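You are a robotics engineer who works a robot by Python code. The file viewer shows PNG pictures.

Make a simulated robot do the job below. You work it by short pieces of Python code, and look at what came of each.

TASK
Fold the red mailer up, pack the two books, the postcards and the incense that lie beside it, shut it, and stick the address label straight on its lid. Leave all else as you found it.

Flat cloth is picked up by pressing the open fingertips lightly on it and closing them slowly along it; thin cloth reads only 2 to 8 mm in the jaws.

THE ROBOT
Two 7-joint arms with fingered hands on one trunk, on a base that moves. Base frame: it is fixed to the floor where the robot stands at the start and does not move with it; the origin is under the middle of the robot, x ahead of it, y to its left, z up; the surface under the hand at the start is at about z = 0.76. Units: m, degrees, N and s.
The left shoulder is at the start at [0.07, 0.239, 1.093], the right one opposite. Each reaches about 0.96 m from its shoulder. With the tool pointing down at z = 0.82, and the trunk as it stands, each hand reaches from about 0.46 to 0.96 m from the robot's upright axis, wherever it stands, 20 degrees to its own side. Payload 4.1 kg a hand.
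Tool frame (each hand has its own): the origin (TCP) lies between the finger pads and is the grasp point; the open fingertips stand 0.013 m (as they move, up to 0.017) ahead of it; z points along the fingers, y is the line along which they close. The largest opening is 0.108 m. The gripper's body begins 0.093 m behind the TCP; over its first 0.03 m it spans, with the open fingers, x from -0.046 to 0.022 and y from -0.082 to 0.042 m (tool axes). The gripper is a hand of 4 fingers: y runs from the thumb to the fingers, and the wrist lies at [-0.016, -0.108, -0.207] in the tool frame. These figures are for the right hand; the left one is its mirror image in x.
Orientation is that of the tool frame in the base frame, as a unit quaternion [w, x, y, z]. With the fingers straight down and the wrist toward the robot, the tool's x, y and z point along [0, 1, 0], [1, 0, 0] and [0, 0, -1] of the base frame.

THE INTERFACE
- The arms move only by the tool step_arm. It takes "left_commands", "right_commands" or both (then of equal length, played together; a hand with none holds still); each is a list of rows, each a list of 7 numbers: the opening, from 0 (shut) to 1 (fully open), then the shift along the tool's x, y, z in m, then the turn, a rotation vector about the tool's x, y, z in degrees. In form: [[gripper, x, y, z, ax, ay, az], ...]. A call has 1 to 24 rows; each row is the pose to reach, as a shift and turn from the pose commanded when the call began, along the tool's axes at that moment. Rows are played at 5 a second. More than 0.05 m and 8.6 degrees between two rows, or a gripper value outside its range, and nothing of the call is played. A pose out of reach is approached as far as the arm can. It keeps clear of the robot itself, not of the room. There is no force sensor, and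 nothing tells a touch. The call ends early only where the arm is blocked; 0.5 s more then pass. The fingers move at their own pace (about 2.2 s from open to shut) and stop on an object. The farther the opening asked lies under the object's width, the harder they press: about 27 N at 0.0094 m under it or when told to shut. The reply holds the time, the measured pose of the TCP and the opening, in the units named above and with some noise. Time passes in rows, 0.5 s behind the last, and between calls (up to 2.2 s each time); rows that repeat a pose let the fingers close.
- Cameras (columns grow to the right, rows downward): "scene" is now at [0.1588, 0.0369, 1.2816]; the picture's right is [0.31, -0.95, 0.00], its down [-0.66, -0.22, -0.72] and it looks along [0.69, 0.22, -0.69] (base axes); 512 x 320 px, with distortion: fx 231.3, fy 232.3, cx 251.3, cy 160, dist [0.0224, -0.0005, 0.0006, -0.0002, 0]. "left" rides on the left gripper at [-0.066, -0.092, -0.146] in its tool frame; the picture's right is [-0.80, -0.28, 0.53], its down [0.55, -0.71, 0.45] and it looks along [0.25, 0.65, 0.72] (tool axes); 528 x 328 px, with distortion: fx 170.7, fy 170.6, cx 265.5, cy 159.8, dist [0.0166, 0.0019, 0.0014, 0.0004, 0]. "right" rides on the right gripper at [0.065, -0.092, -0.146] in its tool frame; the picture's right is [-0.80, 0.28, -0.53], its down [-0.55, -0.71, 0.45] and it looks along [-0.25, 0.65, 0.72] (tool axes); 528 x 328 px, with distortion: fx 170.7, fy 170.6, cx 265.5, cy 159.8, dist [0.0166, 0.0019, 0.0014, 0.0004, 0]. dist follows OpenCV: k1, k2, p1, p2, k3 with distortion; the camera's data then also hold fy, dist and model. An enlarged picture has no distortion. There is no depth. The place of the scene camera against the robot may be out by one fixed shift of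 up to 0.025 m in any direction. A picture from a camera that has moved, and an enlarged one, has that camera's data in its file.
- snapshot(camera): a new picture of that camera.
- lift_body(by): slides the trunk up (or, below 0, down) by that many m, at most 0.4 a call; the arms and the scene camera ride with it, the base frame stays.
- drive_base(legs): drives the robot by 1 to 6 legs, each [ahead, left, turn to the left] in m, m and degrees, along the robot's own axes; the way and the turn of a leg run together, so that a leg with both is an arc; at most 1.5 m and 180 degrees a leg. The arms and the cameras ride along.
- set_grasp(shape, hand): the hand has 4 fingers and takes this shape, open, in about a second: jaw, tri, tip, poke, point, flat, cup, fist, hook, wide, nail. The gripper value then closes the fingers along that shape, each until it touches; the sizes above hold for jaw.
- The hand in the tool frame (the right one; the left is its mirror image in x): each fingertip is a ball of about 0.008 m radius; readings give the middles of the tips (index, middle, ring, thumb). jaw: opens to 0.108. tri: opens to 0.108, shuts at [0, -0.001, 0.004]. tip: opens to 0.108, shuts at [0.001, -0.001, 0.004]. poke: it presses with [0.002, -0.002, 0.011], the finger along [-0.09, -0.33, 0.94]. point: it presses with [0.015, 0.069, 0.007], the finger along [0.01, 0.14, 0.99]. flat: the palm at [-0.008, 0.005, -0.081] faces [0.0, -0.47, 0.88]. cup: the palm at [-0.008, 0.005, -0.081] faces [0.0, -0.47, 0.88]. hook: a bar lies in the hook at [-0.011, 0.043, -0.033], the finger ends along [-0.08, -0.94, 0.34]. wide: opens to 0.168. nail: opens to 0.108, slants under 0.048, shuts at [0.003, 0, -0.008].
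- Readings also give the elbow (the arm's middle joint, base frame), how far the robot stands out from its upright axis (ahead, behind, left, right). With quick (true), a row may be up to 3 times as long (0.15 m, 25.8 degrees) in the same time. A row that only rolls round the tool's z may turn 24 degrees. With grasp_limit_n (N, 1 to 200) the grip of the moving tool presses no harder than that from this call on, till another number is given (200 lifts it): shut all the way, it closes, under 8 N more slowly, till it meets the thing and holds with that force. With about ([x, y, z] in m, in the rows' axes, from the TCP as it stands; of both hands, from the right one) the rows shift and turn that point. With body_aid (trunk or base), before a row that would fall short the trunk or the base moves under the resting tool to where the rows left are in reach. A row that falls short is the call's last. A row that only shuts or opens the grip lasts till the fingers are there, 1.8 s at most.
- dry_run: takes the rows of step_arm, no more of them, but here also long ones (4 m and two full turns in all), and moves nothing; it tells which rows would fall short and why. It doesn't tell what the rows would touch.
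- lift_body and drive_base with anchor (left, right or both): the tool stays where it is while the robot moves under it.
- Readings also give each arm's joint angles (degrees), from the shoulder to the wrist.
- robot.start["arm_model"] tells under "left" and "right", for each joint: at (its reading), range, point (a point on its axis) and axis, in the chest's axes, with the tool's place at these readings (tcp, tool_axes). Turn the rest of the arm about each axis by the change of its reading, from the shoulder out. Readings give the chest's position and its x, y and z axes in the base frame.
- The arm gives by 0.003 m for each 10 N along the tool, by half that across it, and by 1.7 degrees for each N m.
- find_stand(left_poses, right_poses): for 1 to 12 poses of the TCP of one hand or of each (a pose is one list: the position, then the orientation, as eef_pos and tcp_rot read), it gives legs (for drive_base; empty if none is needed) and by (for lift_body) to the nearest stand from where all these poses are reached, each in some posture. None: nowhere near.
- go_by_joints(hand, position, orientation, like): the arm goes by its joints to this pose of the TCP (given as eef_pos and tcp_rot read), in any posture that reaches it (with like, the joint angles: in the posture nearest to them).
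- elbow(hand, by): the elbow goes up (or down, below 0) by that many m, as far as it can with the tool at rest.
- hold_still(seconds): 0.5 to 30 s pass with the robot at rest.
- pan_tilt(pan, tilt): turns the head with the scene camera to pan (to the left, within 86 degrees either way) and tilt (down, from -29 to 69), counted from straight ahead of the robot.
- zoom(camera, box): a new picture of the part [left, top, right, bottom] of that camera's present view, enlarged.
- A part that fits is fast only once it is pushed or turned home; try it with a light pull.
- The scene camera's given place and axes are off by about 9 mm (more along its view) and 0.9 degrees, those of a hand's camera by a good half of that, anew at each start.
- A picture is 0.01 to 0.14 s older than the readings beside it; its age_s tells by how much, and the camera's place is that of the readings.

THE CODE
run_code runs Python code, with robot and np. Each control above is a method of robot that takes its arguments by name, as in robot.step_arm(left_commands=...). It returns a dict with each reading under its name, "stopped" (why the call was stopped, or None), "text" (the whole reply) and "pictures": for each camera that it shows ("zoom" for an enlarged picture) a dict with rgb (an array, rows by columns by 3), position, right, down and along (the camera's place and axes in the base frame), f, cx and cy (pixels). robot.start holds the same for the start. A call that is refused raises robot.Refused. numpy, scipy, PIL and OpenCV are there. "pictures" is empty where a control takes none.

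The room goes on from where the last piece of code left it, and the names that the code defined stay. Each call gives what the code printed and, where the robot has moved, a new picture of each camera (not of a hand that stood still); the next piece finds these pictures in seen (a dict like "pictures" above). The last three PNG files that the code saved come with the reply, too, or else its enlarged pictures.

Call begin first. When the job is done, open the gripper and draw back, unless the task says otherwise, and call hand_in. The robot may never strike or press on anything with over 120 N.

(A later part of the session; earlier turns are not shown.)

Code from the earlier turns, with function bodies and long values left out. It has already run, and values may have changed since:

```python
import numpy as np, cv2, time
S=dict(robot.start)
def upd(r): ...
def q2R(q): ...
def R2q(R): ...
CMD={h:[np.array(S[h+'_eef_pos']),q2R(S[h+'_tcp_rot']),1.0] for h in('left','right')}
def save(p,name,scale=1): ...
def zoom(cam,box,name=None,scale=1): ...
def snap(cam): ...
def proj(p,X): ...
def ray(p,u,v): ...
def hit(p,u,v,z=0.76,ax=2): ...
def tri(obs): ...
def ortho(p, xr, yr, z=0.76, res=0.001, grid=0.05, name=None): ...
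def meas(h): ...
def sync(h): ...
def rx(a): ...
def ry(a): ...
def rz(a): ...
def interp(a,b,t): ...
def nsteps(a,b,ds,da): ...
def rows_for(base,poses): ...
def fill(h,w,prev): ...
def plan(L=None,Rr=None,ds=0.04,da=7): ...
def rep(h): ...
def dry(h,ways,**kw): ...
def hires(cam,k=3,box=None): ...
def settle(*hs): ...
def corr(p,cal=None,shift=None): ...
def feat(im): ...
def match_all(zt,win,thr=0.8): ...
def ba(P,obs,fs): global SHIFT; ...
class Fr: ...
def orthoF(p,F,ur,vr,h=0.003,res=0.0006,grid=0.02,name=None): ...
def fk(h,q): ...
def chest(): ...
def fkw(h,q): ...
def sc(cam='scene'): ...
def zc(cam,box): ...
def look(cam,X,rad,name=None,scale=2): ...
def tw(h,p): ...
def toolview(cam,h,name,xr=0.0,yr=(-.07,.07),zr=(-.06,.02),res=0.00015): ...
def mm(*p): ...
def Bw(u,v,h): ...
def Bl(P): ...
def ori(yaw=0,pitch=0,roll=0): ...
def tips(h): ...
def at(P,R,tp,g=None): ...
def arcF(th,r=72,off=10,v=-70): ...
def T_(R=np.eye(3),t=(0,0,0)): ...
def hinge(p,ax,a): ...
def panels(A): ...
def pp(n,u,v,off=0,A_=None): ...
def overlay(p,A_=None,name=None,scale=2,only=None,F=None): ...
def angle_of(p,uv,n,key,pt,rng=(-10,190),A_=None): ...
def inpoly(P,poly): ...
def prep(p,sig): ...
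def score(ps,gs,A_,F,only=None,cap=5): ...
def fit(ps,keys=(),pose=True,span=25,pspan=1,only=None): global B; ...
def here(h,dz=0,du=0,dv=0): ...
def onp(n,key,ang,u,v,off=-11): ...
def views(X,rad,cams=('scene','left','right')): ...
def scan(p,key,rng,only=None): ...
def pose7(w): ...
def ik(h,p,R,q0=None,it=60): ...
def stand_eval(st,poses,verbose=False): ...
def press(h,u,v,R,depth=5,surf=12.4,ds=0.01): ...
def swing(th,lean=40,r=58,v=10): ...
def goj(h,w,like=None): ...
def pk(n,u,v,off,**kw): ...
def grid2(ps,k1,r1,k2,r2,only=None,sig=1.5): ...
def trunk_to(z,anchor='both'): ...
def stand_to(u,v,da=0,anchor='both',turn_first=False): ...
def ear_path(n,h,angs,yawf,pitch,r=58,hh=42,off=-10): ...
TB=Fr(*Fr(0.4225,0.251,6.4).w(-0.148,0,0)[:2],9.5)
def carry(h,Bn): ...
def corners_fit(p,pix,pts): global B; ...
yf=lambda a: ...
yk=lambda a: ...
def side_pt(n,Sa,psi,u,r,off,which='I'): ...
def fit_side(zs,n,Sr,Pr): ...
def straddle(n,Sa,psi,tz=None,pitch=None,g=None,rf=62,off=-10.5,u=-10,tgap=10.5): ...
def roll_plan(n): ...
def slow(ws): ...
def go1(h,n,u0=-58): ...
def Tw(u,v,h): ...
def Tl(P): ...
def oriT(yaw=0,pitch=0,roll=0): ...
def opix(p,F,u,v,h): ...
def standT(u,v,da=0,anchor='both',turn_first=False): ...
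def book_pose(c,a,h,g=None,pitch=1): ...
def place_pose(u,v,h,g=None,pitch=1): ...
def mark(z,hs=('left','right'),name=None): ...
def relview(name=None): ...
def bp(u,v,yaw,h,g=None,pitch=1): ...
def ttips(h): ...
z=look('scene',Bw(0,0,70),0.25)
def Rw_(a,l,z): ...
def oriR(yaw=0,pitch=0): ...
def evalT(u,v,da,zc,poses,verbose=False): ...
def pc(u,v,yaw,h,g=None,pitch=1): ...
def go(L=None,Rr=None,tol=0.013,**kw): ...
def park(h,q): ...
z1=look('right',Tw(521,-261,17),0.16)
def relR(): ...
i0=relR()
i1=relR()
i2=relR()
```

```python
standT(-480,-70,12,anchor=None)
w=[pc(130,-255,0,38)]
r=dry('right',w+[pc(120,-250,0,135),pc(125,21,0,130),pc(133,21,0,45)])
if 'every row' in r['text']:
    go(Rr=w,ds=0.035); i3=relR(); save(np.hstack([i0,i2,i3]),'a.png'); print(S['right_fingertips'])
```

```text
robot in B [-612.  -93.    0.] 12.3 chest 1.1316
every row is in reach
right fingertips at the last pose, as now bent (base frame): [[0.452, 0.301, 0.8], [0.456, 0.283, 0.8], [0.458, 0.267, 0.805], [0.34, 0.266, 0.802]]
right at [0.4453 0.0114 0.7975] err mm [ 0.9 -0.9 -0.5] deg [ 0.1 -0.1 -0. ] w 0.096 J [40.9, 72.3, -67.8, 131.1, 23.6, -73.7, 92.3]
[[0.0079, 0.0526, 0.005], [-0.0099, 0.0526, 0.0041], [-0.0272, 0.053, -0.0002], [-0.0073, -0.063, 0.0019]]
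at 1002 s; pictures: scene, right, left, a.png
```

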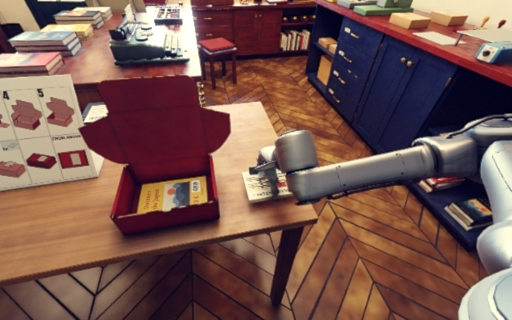

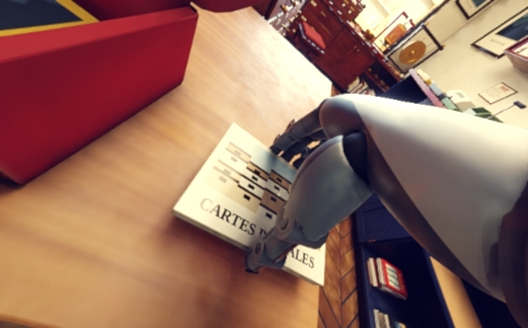

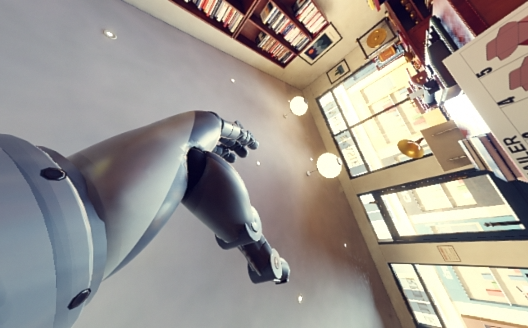

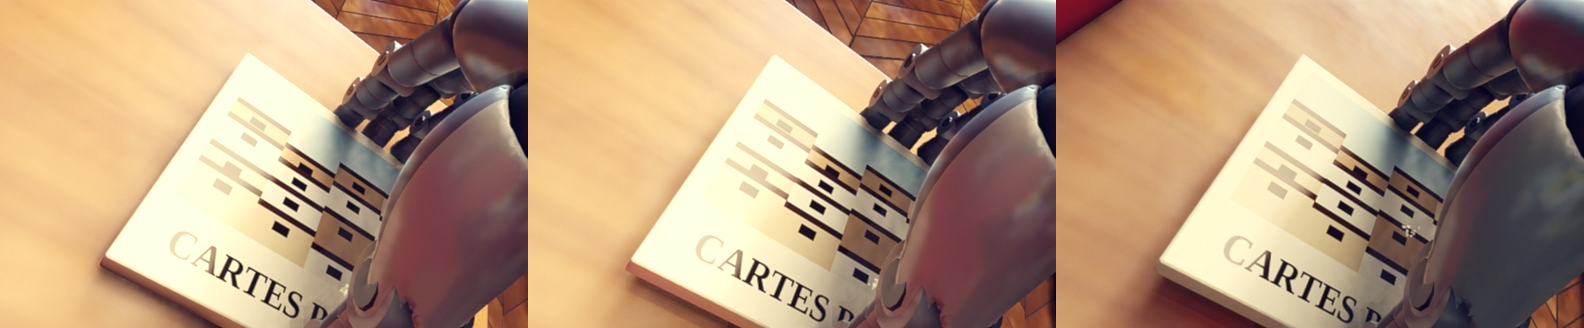

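```python
rep('right'); rep('left')
p=robot.snapshot(camera='scene')
print(p['text'][:1500])
```

```text
right at [0.4453 0.0114 0.7975] err mm [ 0.9 -0.9 -0.5] deg [ 0.1 -0.1 -0. ] w 0.096 J [40.9, 72.3, -67.8, 131.1, 23.6, -73.7, 92.3]
left at [0.0936 0.6718 1.273 ] err mm [ 0.7 -0.7  0.8] deg [ 0.  -0.  -0.2] w 0.127 J [49.9, 136.4, -70.2, 125.7, -92.6, -56.5, 124.6]
taken
at 1002 s; pictures: none, as the robot has not moved
```

```python
go(Rr=[pc(120,-250,0,135), pc(125,21,0,130)],ds=0.02)
rep('right')
print(S['right_fingertips'] if 'right_fingertips' in S else '')
z=look('scene',Bw(0,0,80),0.22,name='a')
```

```text
right at [0.3934 0.2832 0.8892] err mm [-0.5 -0.5 -0.8] deg [-0.   0.1  0.2] w 0.0762 J [68.5, 35.2, -70.9, 119.0, 38.4, -102.7, 102.0]
right at [0.3934 0.2832 0.8892] err mm [-0.5 -0.5 -0.8] deg [-0.   0.1  0.2] w 0.0762 J [68.5, 35.2, -70.9, 119.0, 38.4, -102.7, 102.0]
[[0.0092, 0.0452, 0.0044], [-0.0094, 0.0461, 0.0041], [-0.0281, 0.0466, 0.0002], [-0.0045, -0.0466, 0.0031]]
Traceback (most recent call last):
  File "code115", line 4, in <module>
    z=look('scene',Bw(0,0,80),0.22,name='a')
  File "code17", line 14, in look
    if name: save(z,name,scale)
             ~~~~^^^^^^^^^^^^^^
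  File "code2", line 19, in save
    im.save(name)
    ~~~~~~~^^^^^^
ValueError: unknown file extension:
at 1007 s; pictures: scene, right, 1145_zoom.png
```

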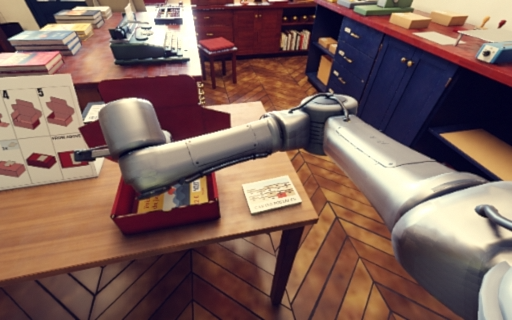

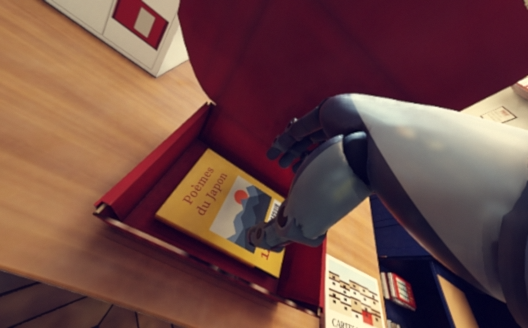

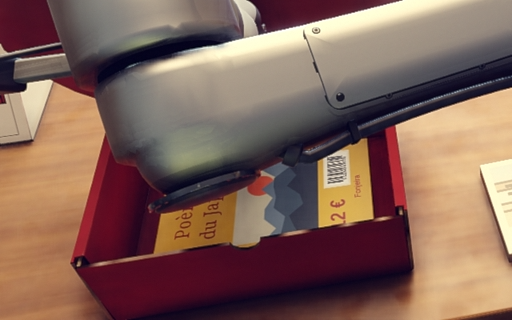

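```python
go(Rr=[pc(110,-100,0,170,0.8),pc(60,-250,0,200,0.8)],ds=0.03)
settle('right')
z=look('scene',Tw(130,-255,10),0.15,name='a.png')
orthoF(z,TB,(0.0,0.26),(-0.38,-0.12),h=0.017,res=0.0004,name='b.png')
```

```text
right at [0.3864 0.0759 0.9443] err mm [ 11.9  70.2 -15.7] deg [0.1 0.1 0.2] w 0.1349 J [41.5, 51.3, -36.2, 144.1, 38.7, -114.8, 81.3]
right at [0.3864 0.0759 0.9443] err mm [ 11.9  70.2 -15.7] deg [0.1 0.1 0.2] w 0.1349 J [41.5, 51.3, -36.2, 144.1, 38.7, -114.8, 81.3]
Traceback (most recent call last):
  File "code116", line 1, in <module>
    go(Rr=[pc(110,-100,0,170,0.8),pc(60,-250,0,200,0.8)],ds=0.03)
    ~~^^^^^^^^^^^^^^^^^^^^^^^^^^^^^^^^^^^^^^^^^^^^^^^^^^^^^^^^^^^
  File "code107", line 9, in go
    rep(h); txt=LAST['r']['text']; sync(h); raise RuntimeError('fell short: '+h+' '+txt[:300])
                                            ^^^^^^^^^^^^^^^^^^^^^^^^^^^^^^^^^^^^^^^^^^^^^^^^^^
RuntimeError: fell short: right time_s: 1009.2
left_eef_pos: [0.0933, 0.6722, 1.2731]
left_tcp_rot: [-0.09, 0.532, 0.279, 0.795]
left_grip_width: 0.127
left_shape: wide
left_fingertips: [[-0.0098, 0.072, -0.0021], [0.0106, 0.0723, -0.0009], [0.0281, 0.0717, -0.0052], [0.0083, -0.0713, -0.0037]]
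left_joint angles: [49.9, 136.5, -70
at 1009 s; pictures: scene, right
```

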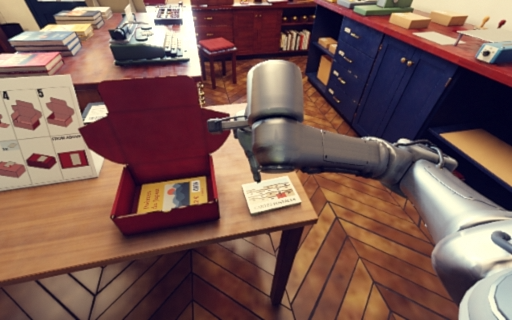

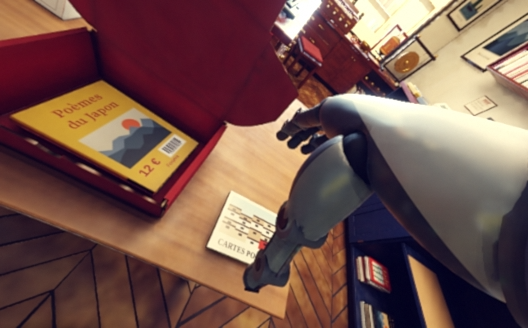

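```python
settle('right')
z=look('scene',Tw(130,-255,10),0.15,name='a.png')
orthoF(z,TB,(0.0,0.26),(-0.38,-0.12),h=0.017,res=0.0004,name='b.png')
print(Tl(CMD['right'][0]))
print(S['text'][-1800:] if 'text' in S else '')
```

```text
[  83.6076 -174.5963  184.2   ]
time_s: 1009.7
left_eef_pos: [0.0935, 0.6722, 1.273]
left_tcp_rot: [-0.09, 0.531, 0.279, 0.795]
left_grip_width: 0.127
left_shape: wide
left_fingertips: [[-0.0098, 0.072, -0.0021], [0.0106, 0.0723, -0.0009], [0.0281, 0.0717, -0.0052], [0.0083, -0.0713, -0.0037]]
left_joint angles: [49.9, 136.4, -70.3, 125.8, -92.6, -56.6, 124.5]
left_elbow: [-0.4139, 0.578, 1.3493]
right_eef_pos: [0.3867, 0.0761, 0.9442]
right_tcp_rot: [0.005, 0.645, 0.764, 0.007]
right_grip_width: 0.1349
right_shape: wide
right_fingertips: [[0.0087, 0.0737, -0.0039], [-0.0087, 0.0739, -0.0042], [-0.0282, 0.0744, -0.0079], [-0.0088, -0.0741, -0.0054]]
right_joint angles: [41.7, 51.3, -36.3, 144.0, 38.7, -115.0, 81.3]
right_elbow: [0.2942, -0.2537, 0.9783]
trunk travel left (down, up): [-0.638, 0.302]
robot x, y, heading: [-0.1832, 0.0879, 21.4]
stands out: [0.616, 0.289, 0.63, 0.575]
chest position: [-0.1829, 0.0888, 1.1307]
chest axes: [[0.929, 0.37, -0.0023], [-0.37, 0.929, -0.0007], [0.0018, 0.0015, 1.0]]
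head pan, tilt: [-24.9, 42.0]
at 1010 s; pictures: scene, a.png, b.png
```

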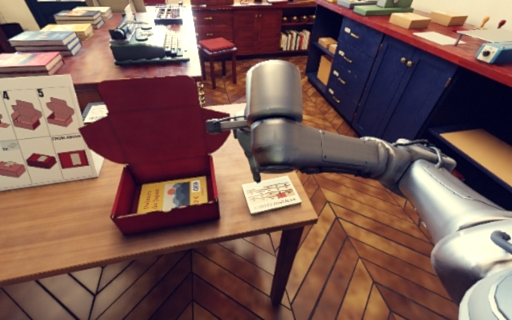

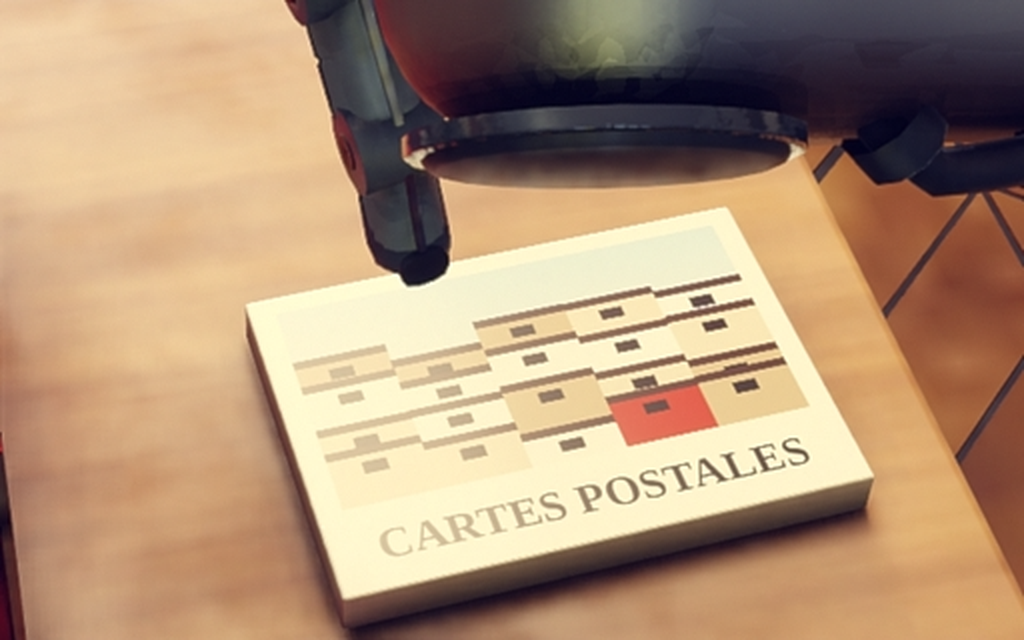

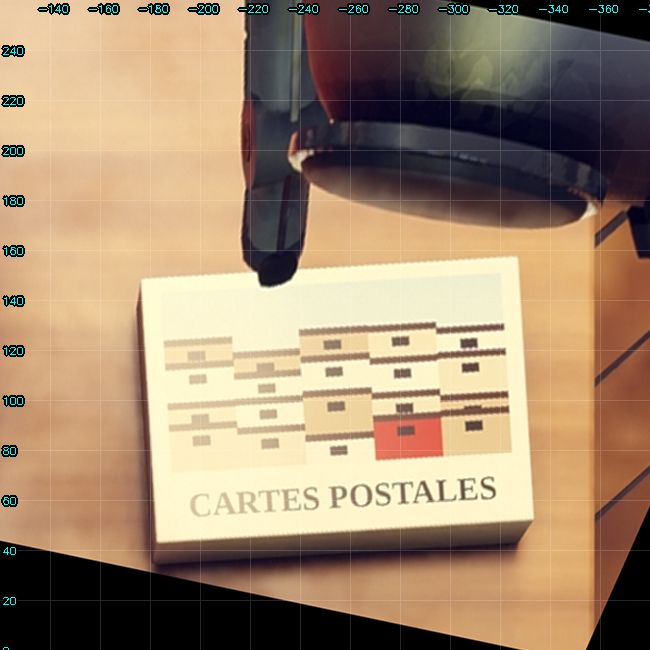

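```python
upd(robot.drive_base(legs=[[-0.05,0,0]])); settle('right','left')
print(Tl(CMD['right'][0]))
r=dry('right',[pc(100,-254,3.5,120,0.8),pc(100,-254,3.5,10,0.8),pc(110,-250,0,125),pc(125,21,0,125),pc(135,21,0,42)])
```

```text
[  32.9645 -187.008   185.1   ]
every row is in reach
right fingertips at the last pose, as now bent (base frame): [[0.477, 0.306, 0.807], [0.48, 0.289, 0.807], [0.484, 0.27, 0.811], [0.334, 0.265, 0.806]]
at 1012 s; pictures: scene, right, left
```

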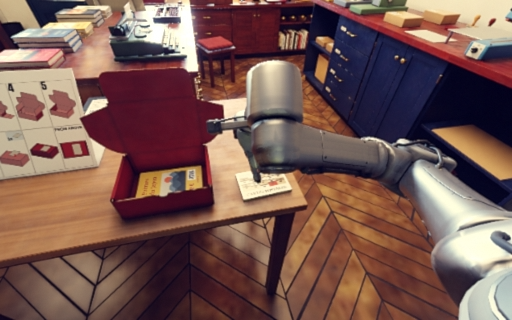

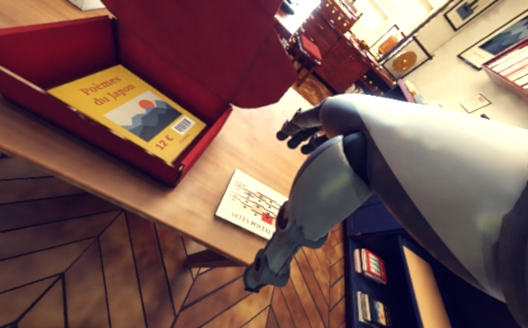

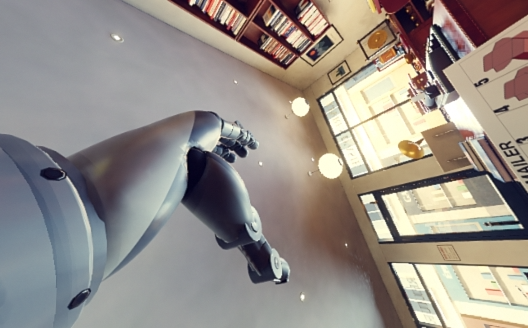

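```python
go(Rr=[pc(100,-254,3.5,120,0.78),pc(100,-254,3.5,30,0.78)],ds=0.03)
settle('right')
print(S['right_fingertips'], S['right_grip_width']); print(ttips('right'))
z=look('scene',Tw(100,-254,20),0.14,name='a.png')
z2=look('right',Tw(100,-254,15),0.12,name='b.png')
```

```text
right at [0.4162 0.0083 0.789 ] err mm [ 2.  0. -1.] deg [ 0.   0.  -0.2] w 0.131 J [25.2, 56.9, -42.5, 125.7, 23.0, -81.5, 69.8]
[[0.0087, 0.0727, -0.0029], [-0.0098, 0.0735, -0.0021], [-0.0279, 0.0741, -0.0055], [-0.0089, -0.0735, -0.0037]] 0.131
[[ 173.6 -233.6   33.5]
 [ 175.5 -252.    32.8]
 [ 177.1 -270.    36.2]
 [  28.7 -259.6   31.7]]
at 1014 s; pictures: scene, right, a.png, b.png
```

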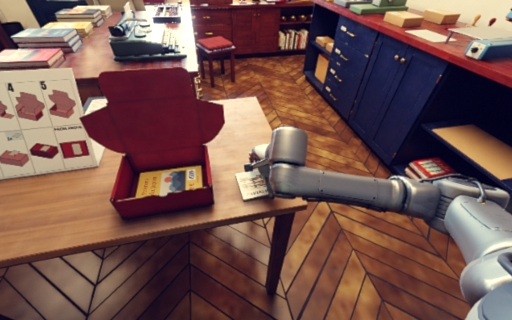

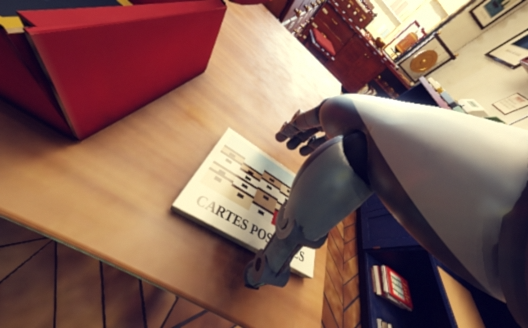

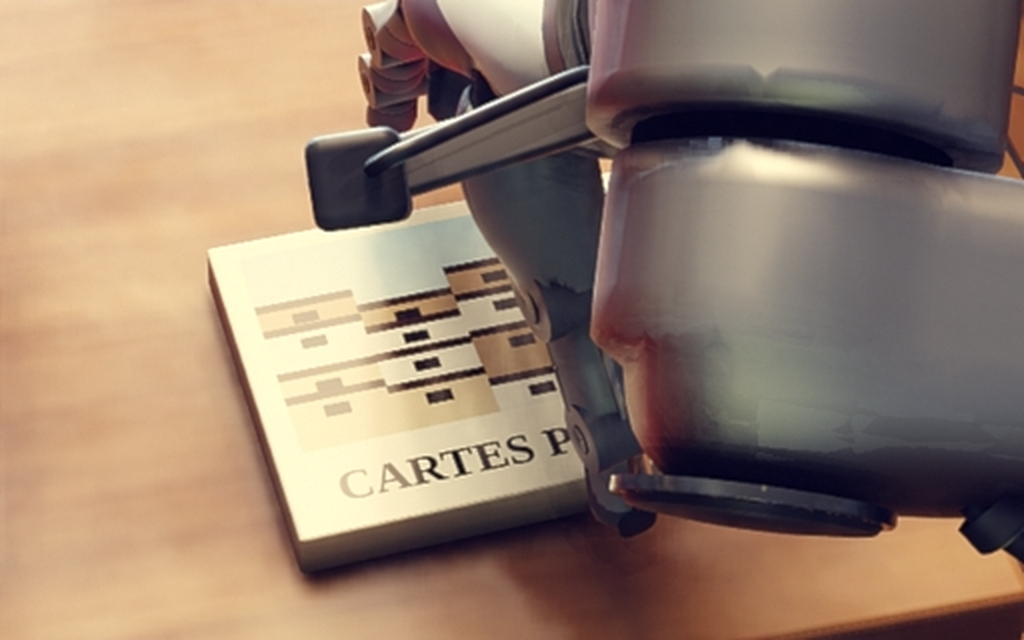

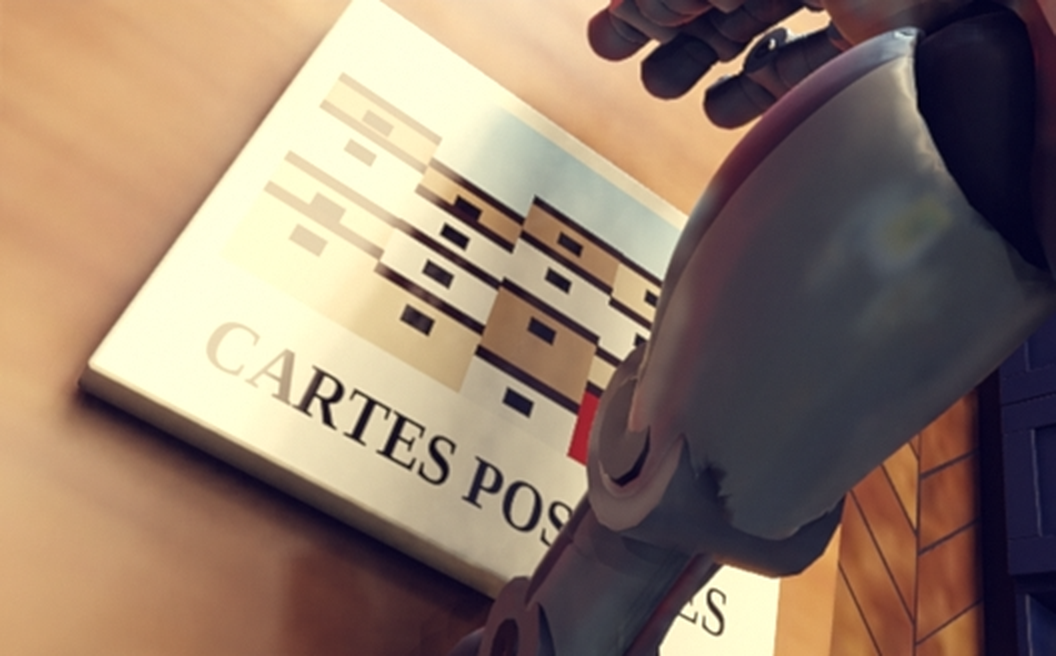

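```python
def pc2(u,v,yaw,h,g=None,pitch=0,roll=4):
    R=oriT(yaw,pitch,roll); return (Tw(u,v,h)-R@np.array([-0.008,0,0]),R,g)
def tp(h='right'):
    print('t',S['time_s'],'w',S[h+'_grip_width'],'tips',np.round(np.array(S[h+'_fingertips'])*1000,1).tolist(),'h',np.round(ttips(h)[:,2],1).tolist(),'u',np.round(ttips(h)[:,0],1).tolist())
go(Rr=[pc2(99,-254,3.5,28,0.70)]); settle('right'); tp()
for hh in (18,14,12,10.5):
    go(Rr=[pc2(99,-254,3.5,hh,0.70)]); tp()
```

```text
right at [0.4136 0.008  0.7888] err mm [ 0.4 -0.1  0.2] deg [-0.1  0.   0.2] w 0.1249 J [23.3, 57.8, -40.1, 126.0, 26.0, -77.8, 69.8]
t 1015.3 w 0.1182 tips [[9.1, 66.9, 1.4], [-10.1, 66.4, 1.9], [-28.3, 66.9, -2.2], [-7.4, -67.0, -0.5]] h [28.3, 26.5, 29.3, 28.8] u [164.8, 165.5, 167.2, 32.2]
right at [0.4116 0.0077 0.7788] err mm [-1.6 -0.4  0.2] deg [ 0.4  0.1 -0.2] w 0.1158 J [22.3, 57.1, -40.4, 125.2, 24.6, -76.8, 70.2]
t 1016.0 w 0.1158 tips [[9.6, 67.3, 0.1], [-10.1, 66.4, 1.9], [-28.3, 66.9, -2.2], [-7.2, -65.4, -0.1]] h [19.4, 16.1, 18.8, 18.3] u [163.5, 163.7, 165.3, 32.0]
right at [0.412  0.0085 0.7747] err mm [-1.2  0.4  0.1] deg [0.1 0.  0. ] w 0.1158 J [22.3, 56.8, -40.7, 124.8, 24.3, -76.6, 70.0]
t 1016.5 w 0.1158 tips [[9.6, 67.3, 0.1], [-10.1, 66.4, 1.9], [-28.3, 66.9, -2.2], [-7.2, -65.4, -0.1]] h [15.3, 12.1, 14.9, 14.3] u [164.0, 164.3, 165.9, 32.6]
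right at [0.4117 0.0078 0.7725] err mm [-1.5 -0.3 -0.1] deg [0.1 0.  0. ] w 0.1158 J [22.1, 56.8, -40.7, 124.5, 24.1, -76.3, 69.9]
t 1017.2 w 0.1158 tips [[9.6, 67.3, 0.1], [-10.1, 66.4, 1.9], [-28.3, 66.9, -2.2], [-7.2, -65.4, -0.1]] h [13.1, 9.9, 12.7, 12.1] u [163.6, 163.9, 165.5, 32.2]
right at [0.4124 0.0086 0.7704] err mm [-0.8  0.5 -0.7] deg [0.1 0.  0. ] w 0.1158 J [22.0, 56.6, -40.8, 124.3, 24.0, -76.2, 69.9]
t 1017.8 w 0.1158 tips [[9.6, 67.3, 0.1], [-10.1, 66.4, 1.9], [-28.3, 66.9, -2.2], [-7.2, -65.4, -0.1]] h [11.0, 7.8, 10.6, 10.0] u [164.4, 164.7, 166.3, 33.0]
at 1018 s; pictures: scene, right
```

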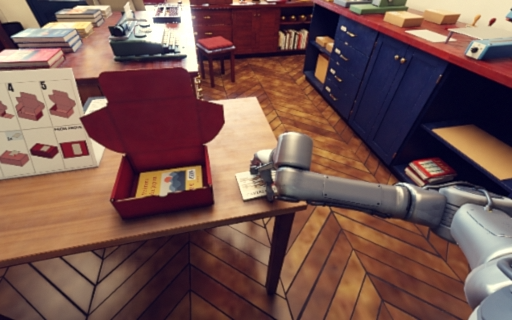

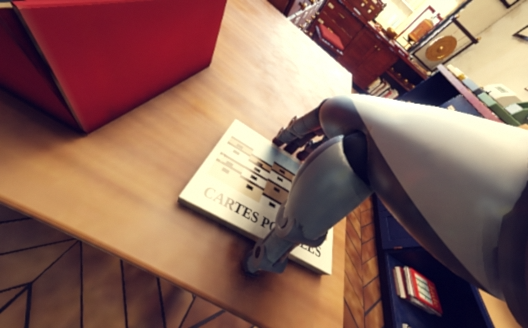

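```python
for hh in (9,7.5,6):
    go(Rr=[pc2(99.5,-254,3.5,hh,0.70)]); tp()
    p,R=meas('right')
    if (p-CMD['right'][0])[2]>0.0012: break
z2=look('right',Tw(100,-254,15),0.12,name='b.png')
```

```text
right at [0.4121 0.0084 0.77  ] err mm [-1.6  0.2  0.4] deg [0.1 0.  0. ] w 0.1159 J [21.9, 56.6, -40.8, 124.4, 23.8, -76.1, 69.9]
t 1018.3 w 0.1159 tips [[9.6, 67.3, 0.1], [-10.2, 66.3, 2.0], [-28.3, 66.9, -2.2], [-7.2, -65.4, -0.1]] h [10.6, 7.3, 10.2, 9.6] u [164.1, 164.3, 166.0, 32.6]
right at [0.4138 0.0092 0.7699] err mm [0.1 1.  1.8] deg [ 0.1 -0.3 -0.1] w 0.1163 J [21.9, 56.4, -40.9, 124.2, 23.2, -76.0, 69.9]
t 1019.0 w 0.1163 tips [[9.6, 67.3, 0.1], [-10.2, 65.8, 1.1], [-28.3, 66.9, -2.2], [-7.2, -65.4, -0.1]] h [10.8, 8.4, 10.4, 9.2] u [165.9, 165.6, 167.8, 34.4]
at 1019 s; pictures: scene, b.png
```

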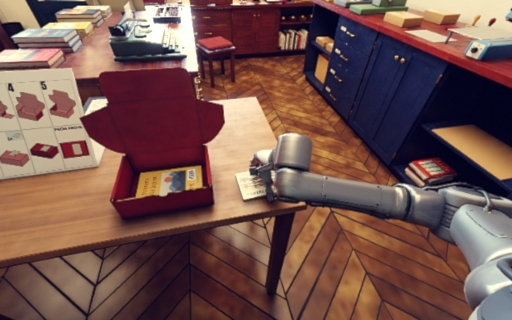

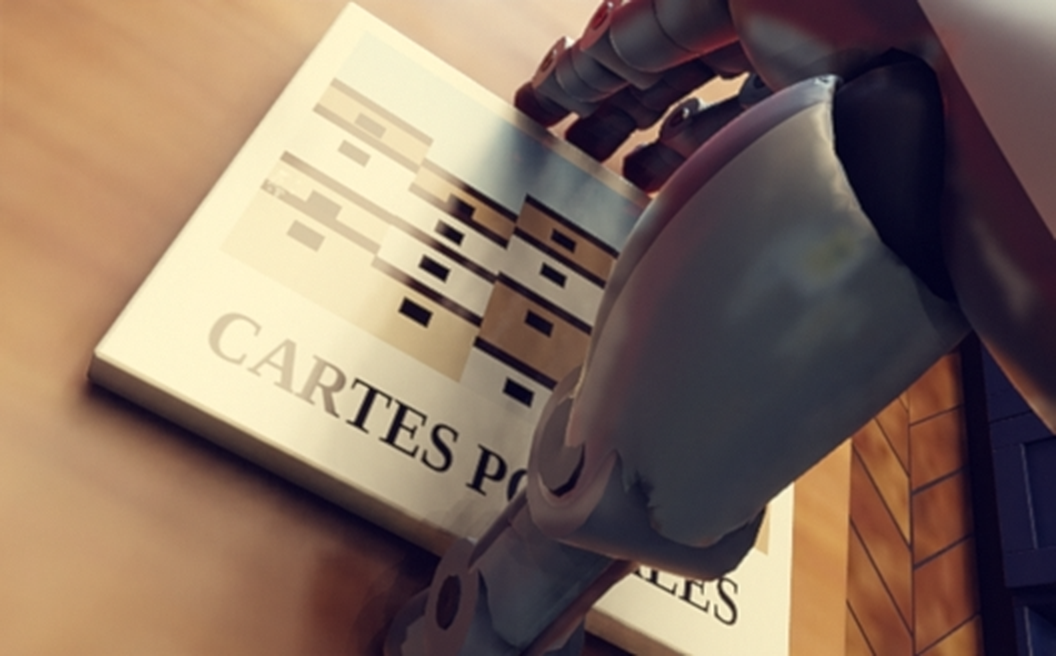

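```python
go(Rr=[pc2(99.5,-254,3.5,10.5,0.64)],grasp_limit_n=6); tp()
go(Rr=[pc2(99.5,-254,3.5,10.5,0.50)],grasp_limit_n=6); tp()
for i in range(3):
    upd(robot.hold_still(seconds=0.5)); tp()
z2=look('right',Tw(100,-254,15),0.12,name='b.png')
```

```text
right at [0.4124 0.0092 0.7712] err mm [-1.3  1.   0.1] deg [0.1 0.  0. ] w 0.1028 J [22.0, 56.6, -40.8, 124.4, 23.8, -76.2, 69.9]
t 1019.7 w 0.1028 tips [[8.8, 60.6, 3.5], [-10.3, 64.0, 2.0], [-28.2, 60.2, 0.4], [-7.1, -58.8, 1.4]] h [8.3, 8.4, 8.8, 9.3] u [157.8, 162.4, 159.7, 39.6]
right at [0.4126 0.0091 0.7744] err mm [-1.1  0.9  3.3] deg [ 0.1 -0.1 -0. ] w 0.1023 J [22.1, 56.6, -40.7, 124.5, 23.8, -76.4, 69.9]
t 1020.4 w 0.1023 tips [[8.7, 59.2, 3.8], [-10.5, 60.6, 4.0], [-28.2, 60.2, 0.4], [-6.9, -59.0, 3.1]] h [11.4, 9.8, 12.1, 10.7] u [156.6, 159.2, 159.9, 39.6]
t 1020.9 w 0.1022 tips [[8.7, 59.2, 3.8], [-10.5, 60.6, 4.0], [-28.7, 59.3, 0.4], [-6.9, -59.0, 3.1]] h [11.3, 9.7, 12.0, 10.6] u [156.6, 159.2, 159.1, 39.6]
t 1021.4 w 0.1021 tips [[8.7, 59.2, 3.8], [-10.5, 60.6, 4.0], [-28.7, 59.3, 0.4], [-6.9, -59.0, 3.1]] h [11.3, 9.7, 12.0, 10.6] u [156.6, 159.2, 159.1, 39.6]
t 1021.9 w 0.1021 tips [[8.7, 59.2, 3.8], [-10.5, 60.6, 4.0], [-28.7, 59.3, 0.4], [-6.9, -59.0, 3.1]] h [11.3, 9.7, 12.0, 10.6] u [156.7, 159.3, 159.2, 39.7]
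at 1022 s; pictures: scene, right, b.png
```

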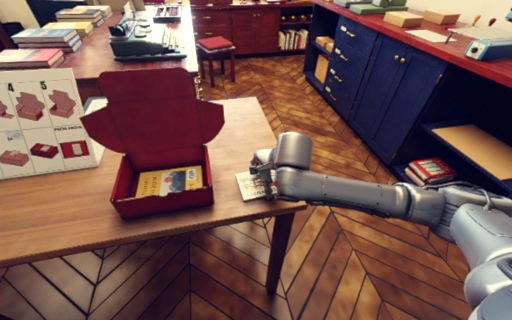

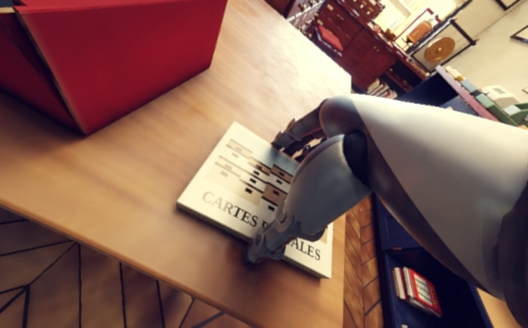

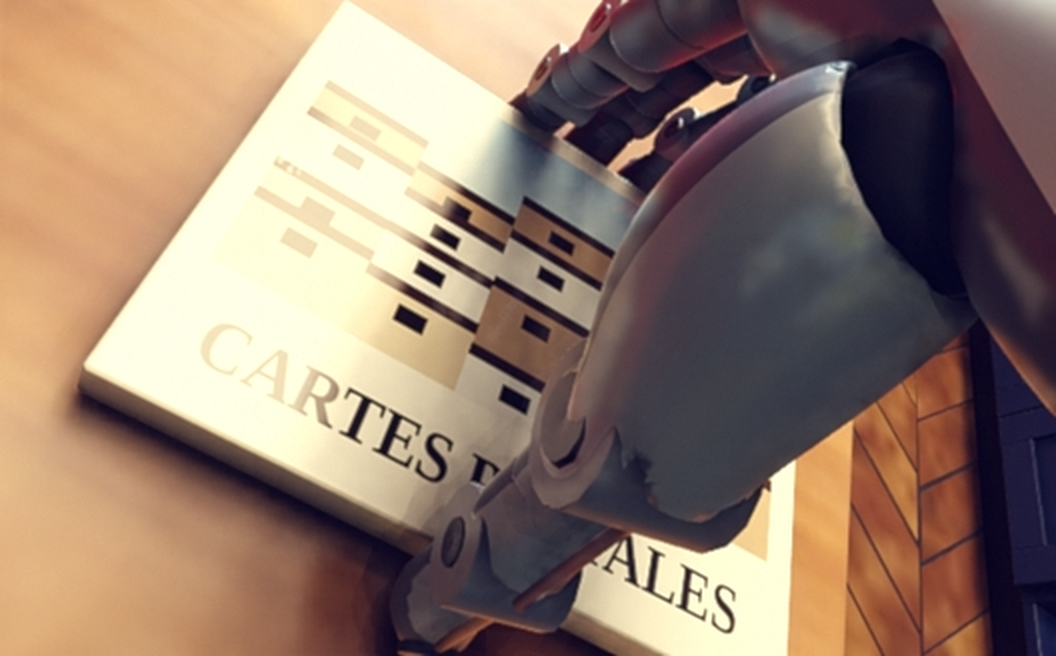

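```python
go(Rr=[pc2(99.5,-254,3.5,22,0.50)],ds=0.006); tp()
ims=[]
for i in range(4):
    upd(robot.hold_still(seconds=1.0)); tp()
    if i in (0,3): ims.append(zoom('right',[160,110,340,290])['rgb'])
save(np.hstack(ims),'b.png')
```

```text
right at [0.4137 0.0079 0.7836] err mm [ 0.  -0.3  1. ] deg [ 0.1  0.2 -0.1] w 0.1022 J [22.6, 57.2, -40.0, 125.5, 25.2, -77.4, 69.9]
t 1022.8 w 0.1022 tips [[8.7, 59.2, 3.8], [-10.2, 60.0, 3.9], [-28.3, 58.2, 1.1], [-7.3, -59.3, 1.7]] h [20.2, 18.8, 20.3, 21.6] u [157.5, 159.4, 158.7, 40.2]
t 1023.8 w 0.1051 tips [[8.7, 59.2, 3.8], [-10.2, 60.0, 3.9], [-28.3, 58.2, 1.1], [-7.3, -59.3, 1.7]] h [20.1, 18.7, 20.1, 21.3] u [157.7, 159.6, 158.9, 40.4]
t 1024.8 w 0.1023 tips [[8.7, 59.2, 3.8], [-10.2, 60.0, 3.9], [-27.8, 58.9, -0.4], [-7.3, -59.3, 1.7]] h [20.1, 18.7, 21.7, 21.3] u [157.6, 159.6, 159.6, 40.4]
t 1025.8 w 0.1023 tips [[8.7, 59.2, 3.8], [-10.2, 60.0, 3.9], [-27.8, 58.9, -0.4], [-7.3, -59.3, 1.7]] h [20.1, 18.7, 21.7, 21.3] u [157.6, 159.6, 159.6, 40.4]
t 1026.8 w 0.1023 tips [[8.7, 59.2, 3.8], [-10.2, 60.0, 3.9], [-27.8, 58.9, -0.4], [-7.3, -59.3, 1.7]] h [20.1, 18.7, 21.7, 21.3] u [157.6, 159.6, 159.6, 40.4]
at 1027 s; pictures: scene, right, b.png
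```

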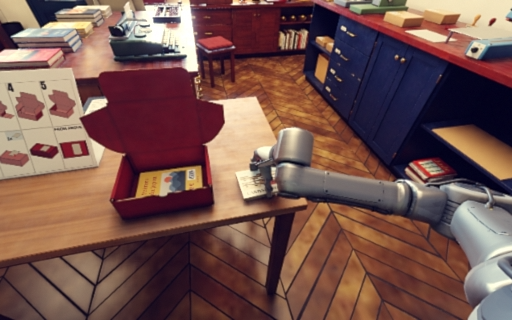

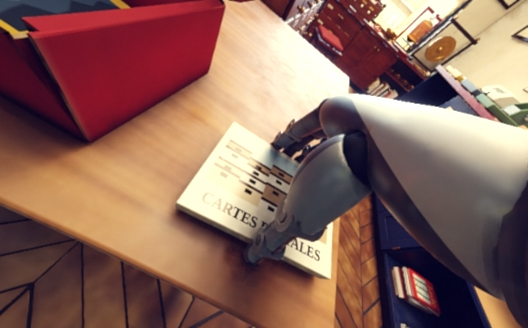

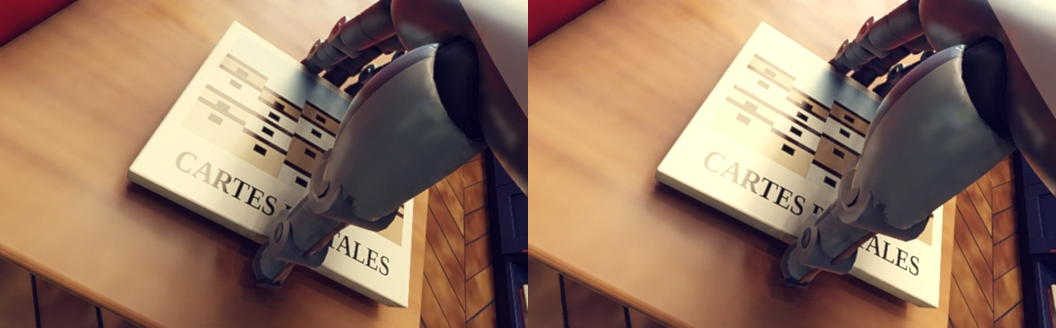

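```python
def chk():
    tp()
    assert S['right_grip_width']>0.1005,'slipping'
go(Rr=[pc2(105,-254,2,60,0.50)],ds=0.012,quiet=True); chk()
go(Rr=[pc2(112,-240,0,120,0.50)],ds=0.015,quiet=True); chk()
go(Rr=[pc2(130,20,-0.4,120,0.50)],ds=0.02); chk()
go(Rr=[pc2(135,20,-0.4,70,0.50)],ds=0.012); chk()
z2=look('right',Bw(0,0,40),0.16,name='b.png')
```

```text
t 1028.0 w 0.1023 tips [[8.7, 59.2, 3.8], [-10.2, 60.0, 3.9], [-27.8, 58.9, -0.4], [-7.3, -59.3, 1.7]] h [57.7, 56.2, 59.2, 59.1] u [163.6, 165.1, 164.7, 45.8]
t 1029.5 w 0.1023 tips [[8.7, 59.2, 3.8], [-10.2, 60.0, 3.9], [-27.8, 58.9, -0.4], [-7.3, -59.3, 1.7]] h [116.0, 114.6, 117.6, 118.0] u [170.3, 171.0, 169.9, 51.7]
right at [0.3983 0.2849 0.8809] err mm [-0.8  1.3  0.3] deg [ 0.2  0.  -0.3] w 0.1052 J [56.2, 26.1, -53.6, 107.2, 26.4, -101.9, 83.7]
t 1033.4 w 0.1052 tips [[8.7, 59.2, 3.8], [-10.2, 60.0, 3.9], [-27.8, 58.9, -0.4], [-7.4, -58.6, 3.1]] h [117.8, 116.3, 119.3, 117.3] u [188.8, 189.4, 188.1, 70.8]
right at [0.4043 0.2847 0.8315] err mm [0.3 0.3 0.9] deg [ 0.1  0.1 -0.2] w 0.1052 J [53.1, 25.9, -57.0, 103.6, 23.1, -96.2, 84.3]
t 1035.0 w 0.1052 tips [[8.7, 59.2, 3.8], [-10.2, 60.0, 3.9], [-27.8, 58.9, -0.4], [-7.4, -58.6, 3.1]] h [68.3, 66.8, 69.8, 68.0] u [194.7, 195.3, 194.0, 76.7]
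at 1035 s; pictures: scene, right, b.png
```

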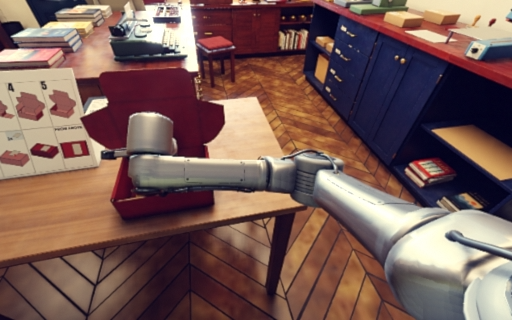

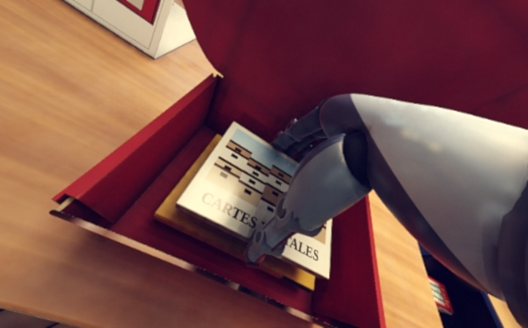

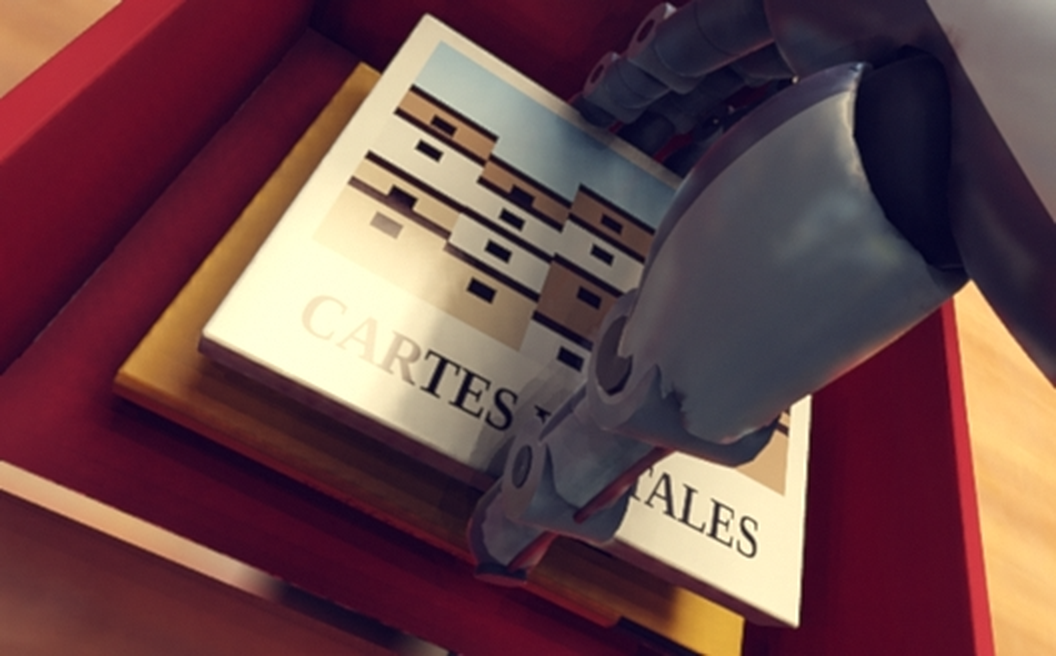

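```python
for hh in (50,44,41,39,37):
    go(Rr=[pc2(135.5,20,-0.4,hh,0.50)],ds=0.008)
    p,R=meas('right')
    if (p-CMD['right'][0])[2]>0.0018: break
tp()
print(hh)
go(Rr=[pc2(135.5,20,-0.4,hh+1.5,0.70)]); upd(robot.hold_still(seconds=0.6)); tp()
go(Rr=[pc2(135.5,20,-0.4,70,0.70)],ds=0.012); tp()
go(Rr=[pc2(130,20,-0.4,120,0.70)],ds=0.02)
z2=look('right',Bw(0,0,40),0.16,name='b.png')
```

```text
right at [0.4039 0.2853 0.8108] err mm [-0.6  0.8  0.2] deg [ 0.1  0.  -0.3] w 0.1052 J [51.7, 25.4, -58.0, 102.2, 21.4, -94.2, 84.5]
right at [0.4046 0.2848 0.8064] err mm [0.1 0.3 1.8] deg [ 0.1  0.1 -0.2] w 0.1052 J [51.3, 25.4, -58.3, 101.8, 21.0, -93.6, 84.5]
t 1036.7 w 0.1052 tips [[8.7, 59.2, 3.8], [-10.2, 60.0, 3.9], [-27.8, 58.9, -0.4], [-7.4, -58.6, 3.1]] h [43.2, 41.7, 44.7, 42.9] u [195.0, 195.6, 194.3, 77.0]
44
right at [0.4037 0.2852 0.807 ] err mm [-0.8  0.7  0.9] deg [ 0.1  0.1 -0.2] w 0.1068 J [51.3, 25.4, -58.2, 101.9, 21.0, -93.7, 84.5]
t 1038.2 w 0.117 tips [[8.8, 65.6, 0.9], [-10.8, 67.0, 1.8], [-28.2, 67.0, -2.7], [-8.8, -65.4, 0.3]] h [46.7, 44.4, 47.7, 46.3] u [201.1, 202.3, 202.1, 69.9]
right at [0.4037 0.2851 0.8324] err mm [-0.8  0.6  1.8] deg [ 0.1  0.1 -0.2] w 0.1193 J [53.3, 26.0, -57.2, 103.6, 23.2, -96.0, 84.5]
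t 1039.2 w 0.1193 tips [[8.8, 65.6, 0.9], [-10.8, 67.0, 1.8], [-28.2, 67.0, -2.7], [-7.8, -65.2, -1.0]] h [72.0, 69.7, 73.0, 72.9] u [200.6, 201.7, 201.5, 69.6]
right at [0.3989 0.2842 0.8817] err mm [-0.2  0.6  1.1] deg [ 0.1  0.1 -0.2] w 0.1193 J [56.2, 26.1, -53.5, 107.1, 26.5, -102.0, 83.6]
at 1040 s; pictures: scene, right, b.png
```

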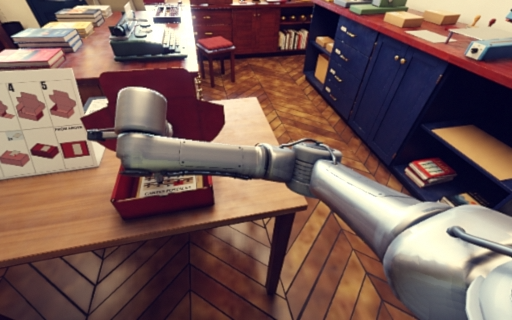

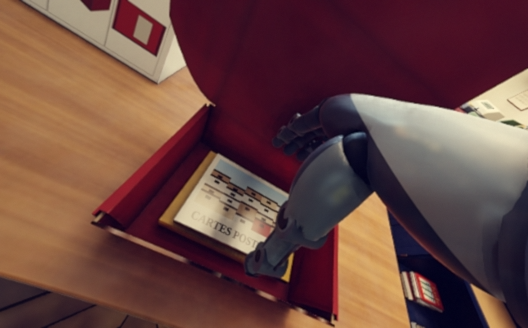

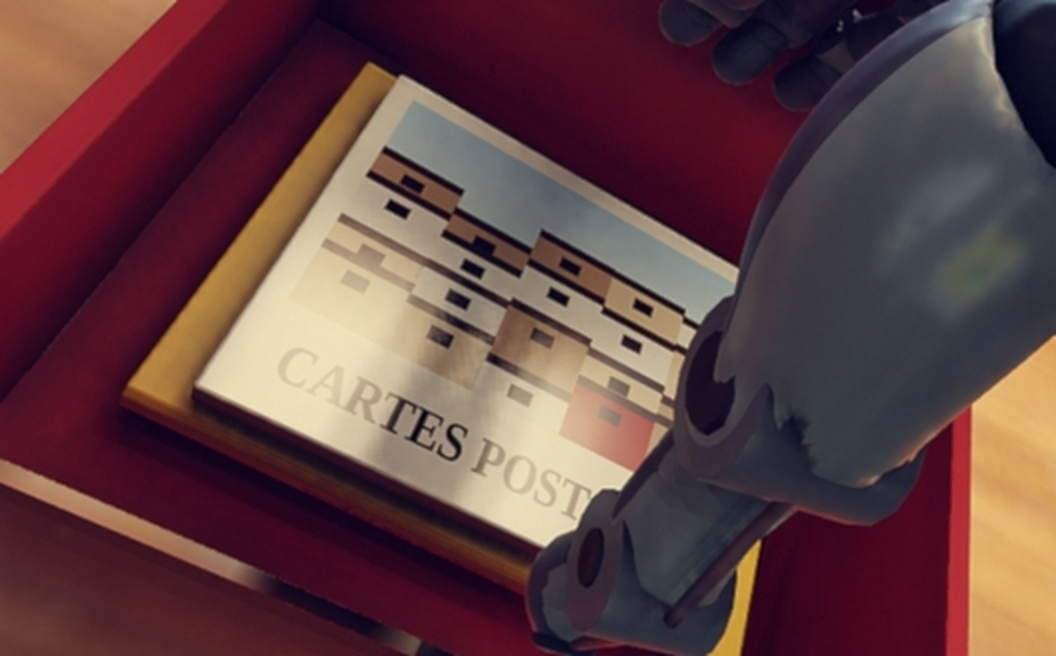

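```python
print(robot.start['arm_model']['right'])
go(Rr=[pc2(110,0,0,150,0.70,roll=0),pc2(100,-230,0,150,0.70,roll=0)],ds=0.03)
settle('right')
p=sc('scene'); overlay(p,name='a.png')
```

```text
{'at': [98.57, 26.18, -70.44, 95.12, 63.91, -91.76, 88.12], 'range': [[-66.0, 170.0], [-23.0, 147.0], [-147.0, 147.0], [2.0, 144.0], [-164.0, 164.0], [-115.0, 115.0], [-172.0, 172.0]], 'point': [[0.0662, -0.1681, 0.0002], [0.0876, -0.2344, 0.024], [0.1997, -0.2466, 0.0458], [0.4643, -0.2438, 0.0987], [0.4961, -0.1388, 0.1099], [0.5497, 0.0831, 0.1601], [0.5831, 0.0833, 0.1164]], 'axis': [[-0.001, -0.956, 0.2934], [0.1523, -0.2901, -0.9448], [0.976, -0.1063, 0.19], [-0.1956, -0.0451, 0.9796], [0.0081, 0.9988, 0.0476], [0.7947, -0.0353, 0.6059], [0.6064, 0.0023, -0.7952]], 'slides': [False, False, False, False, False, False, False], 'tcp': [0.6591, 0.1, -0.0462], 'tool_axes': [[0.0006, 1.0, 0.0034], [1.0, -0.0007, 0.0057], [0.0057, 0.0034, -1.0]]}
right at [0.4096 0.0307 0.9089] err mm [-1.1 -1.4 -1.1] deg [ 0.1  0.3 -0.3] w 0.1193 J [42.5, 63.0, -43.4, 133.4, 40.6, -94.4, 79.4]
at 1043 s; pictures: scene, right, a.png
```

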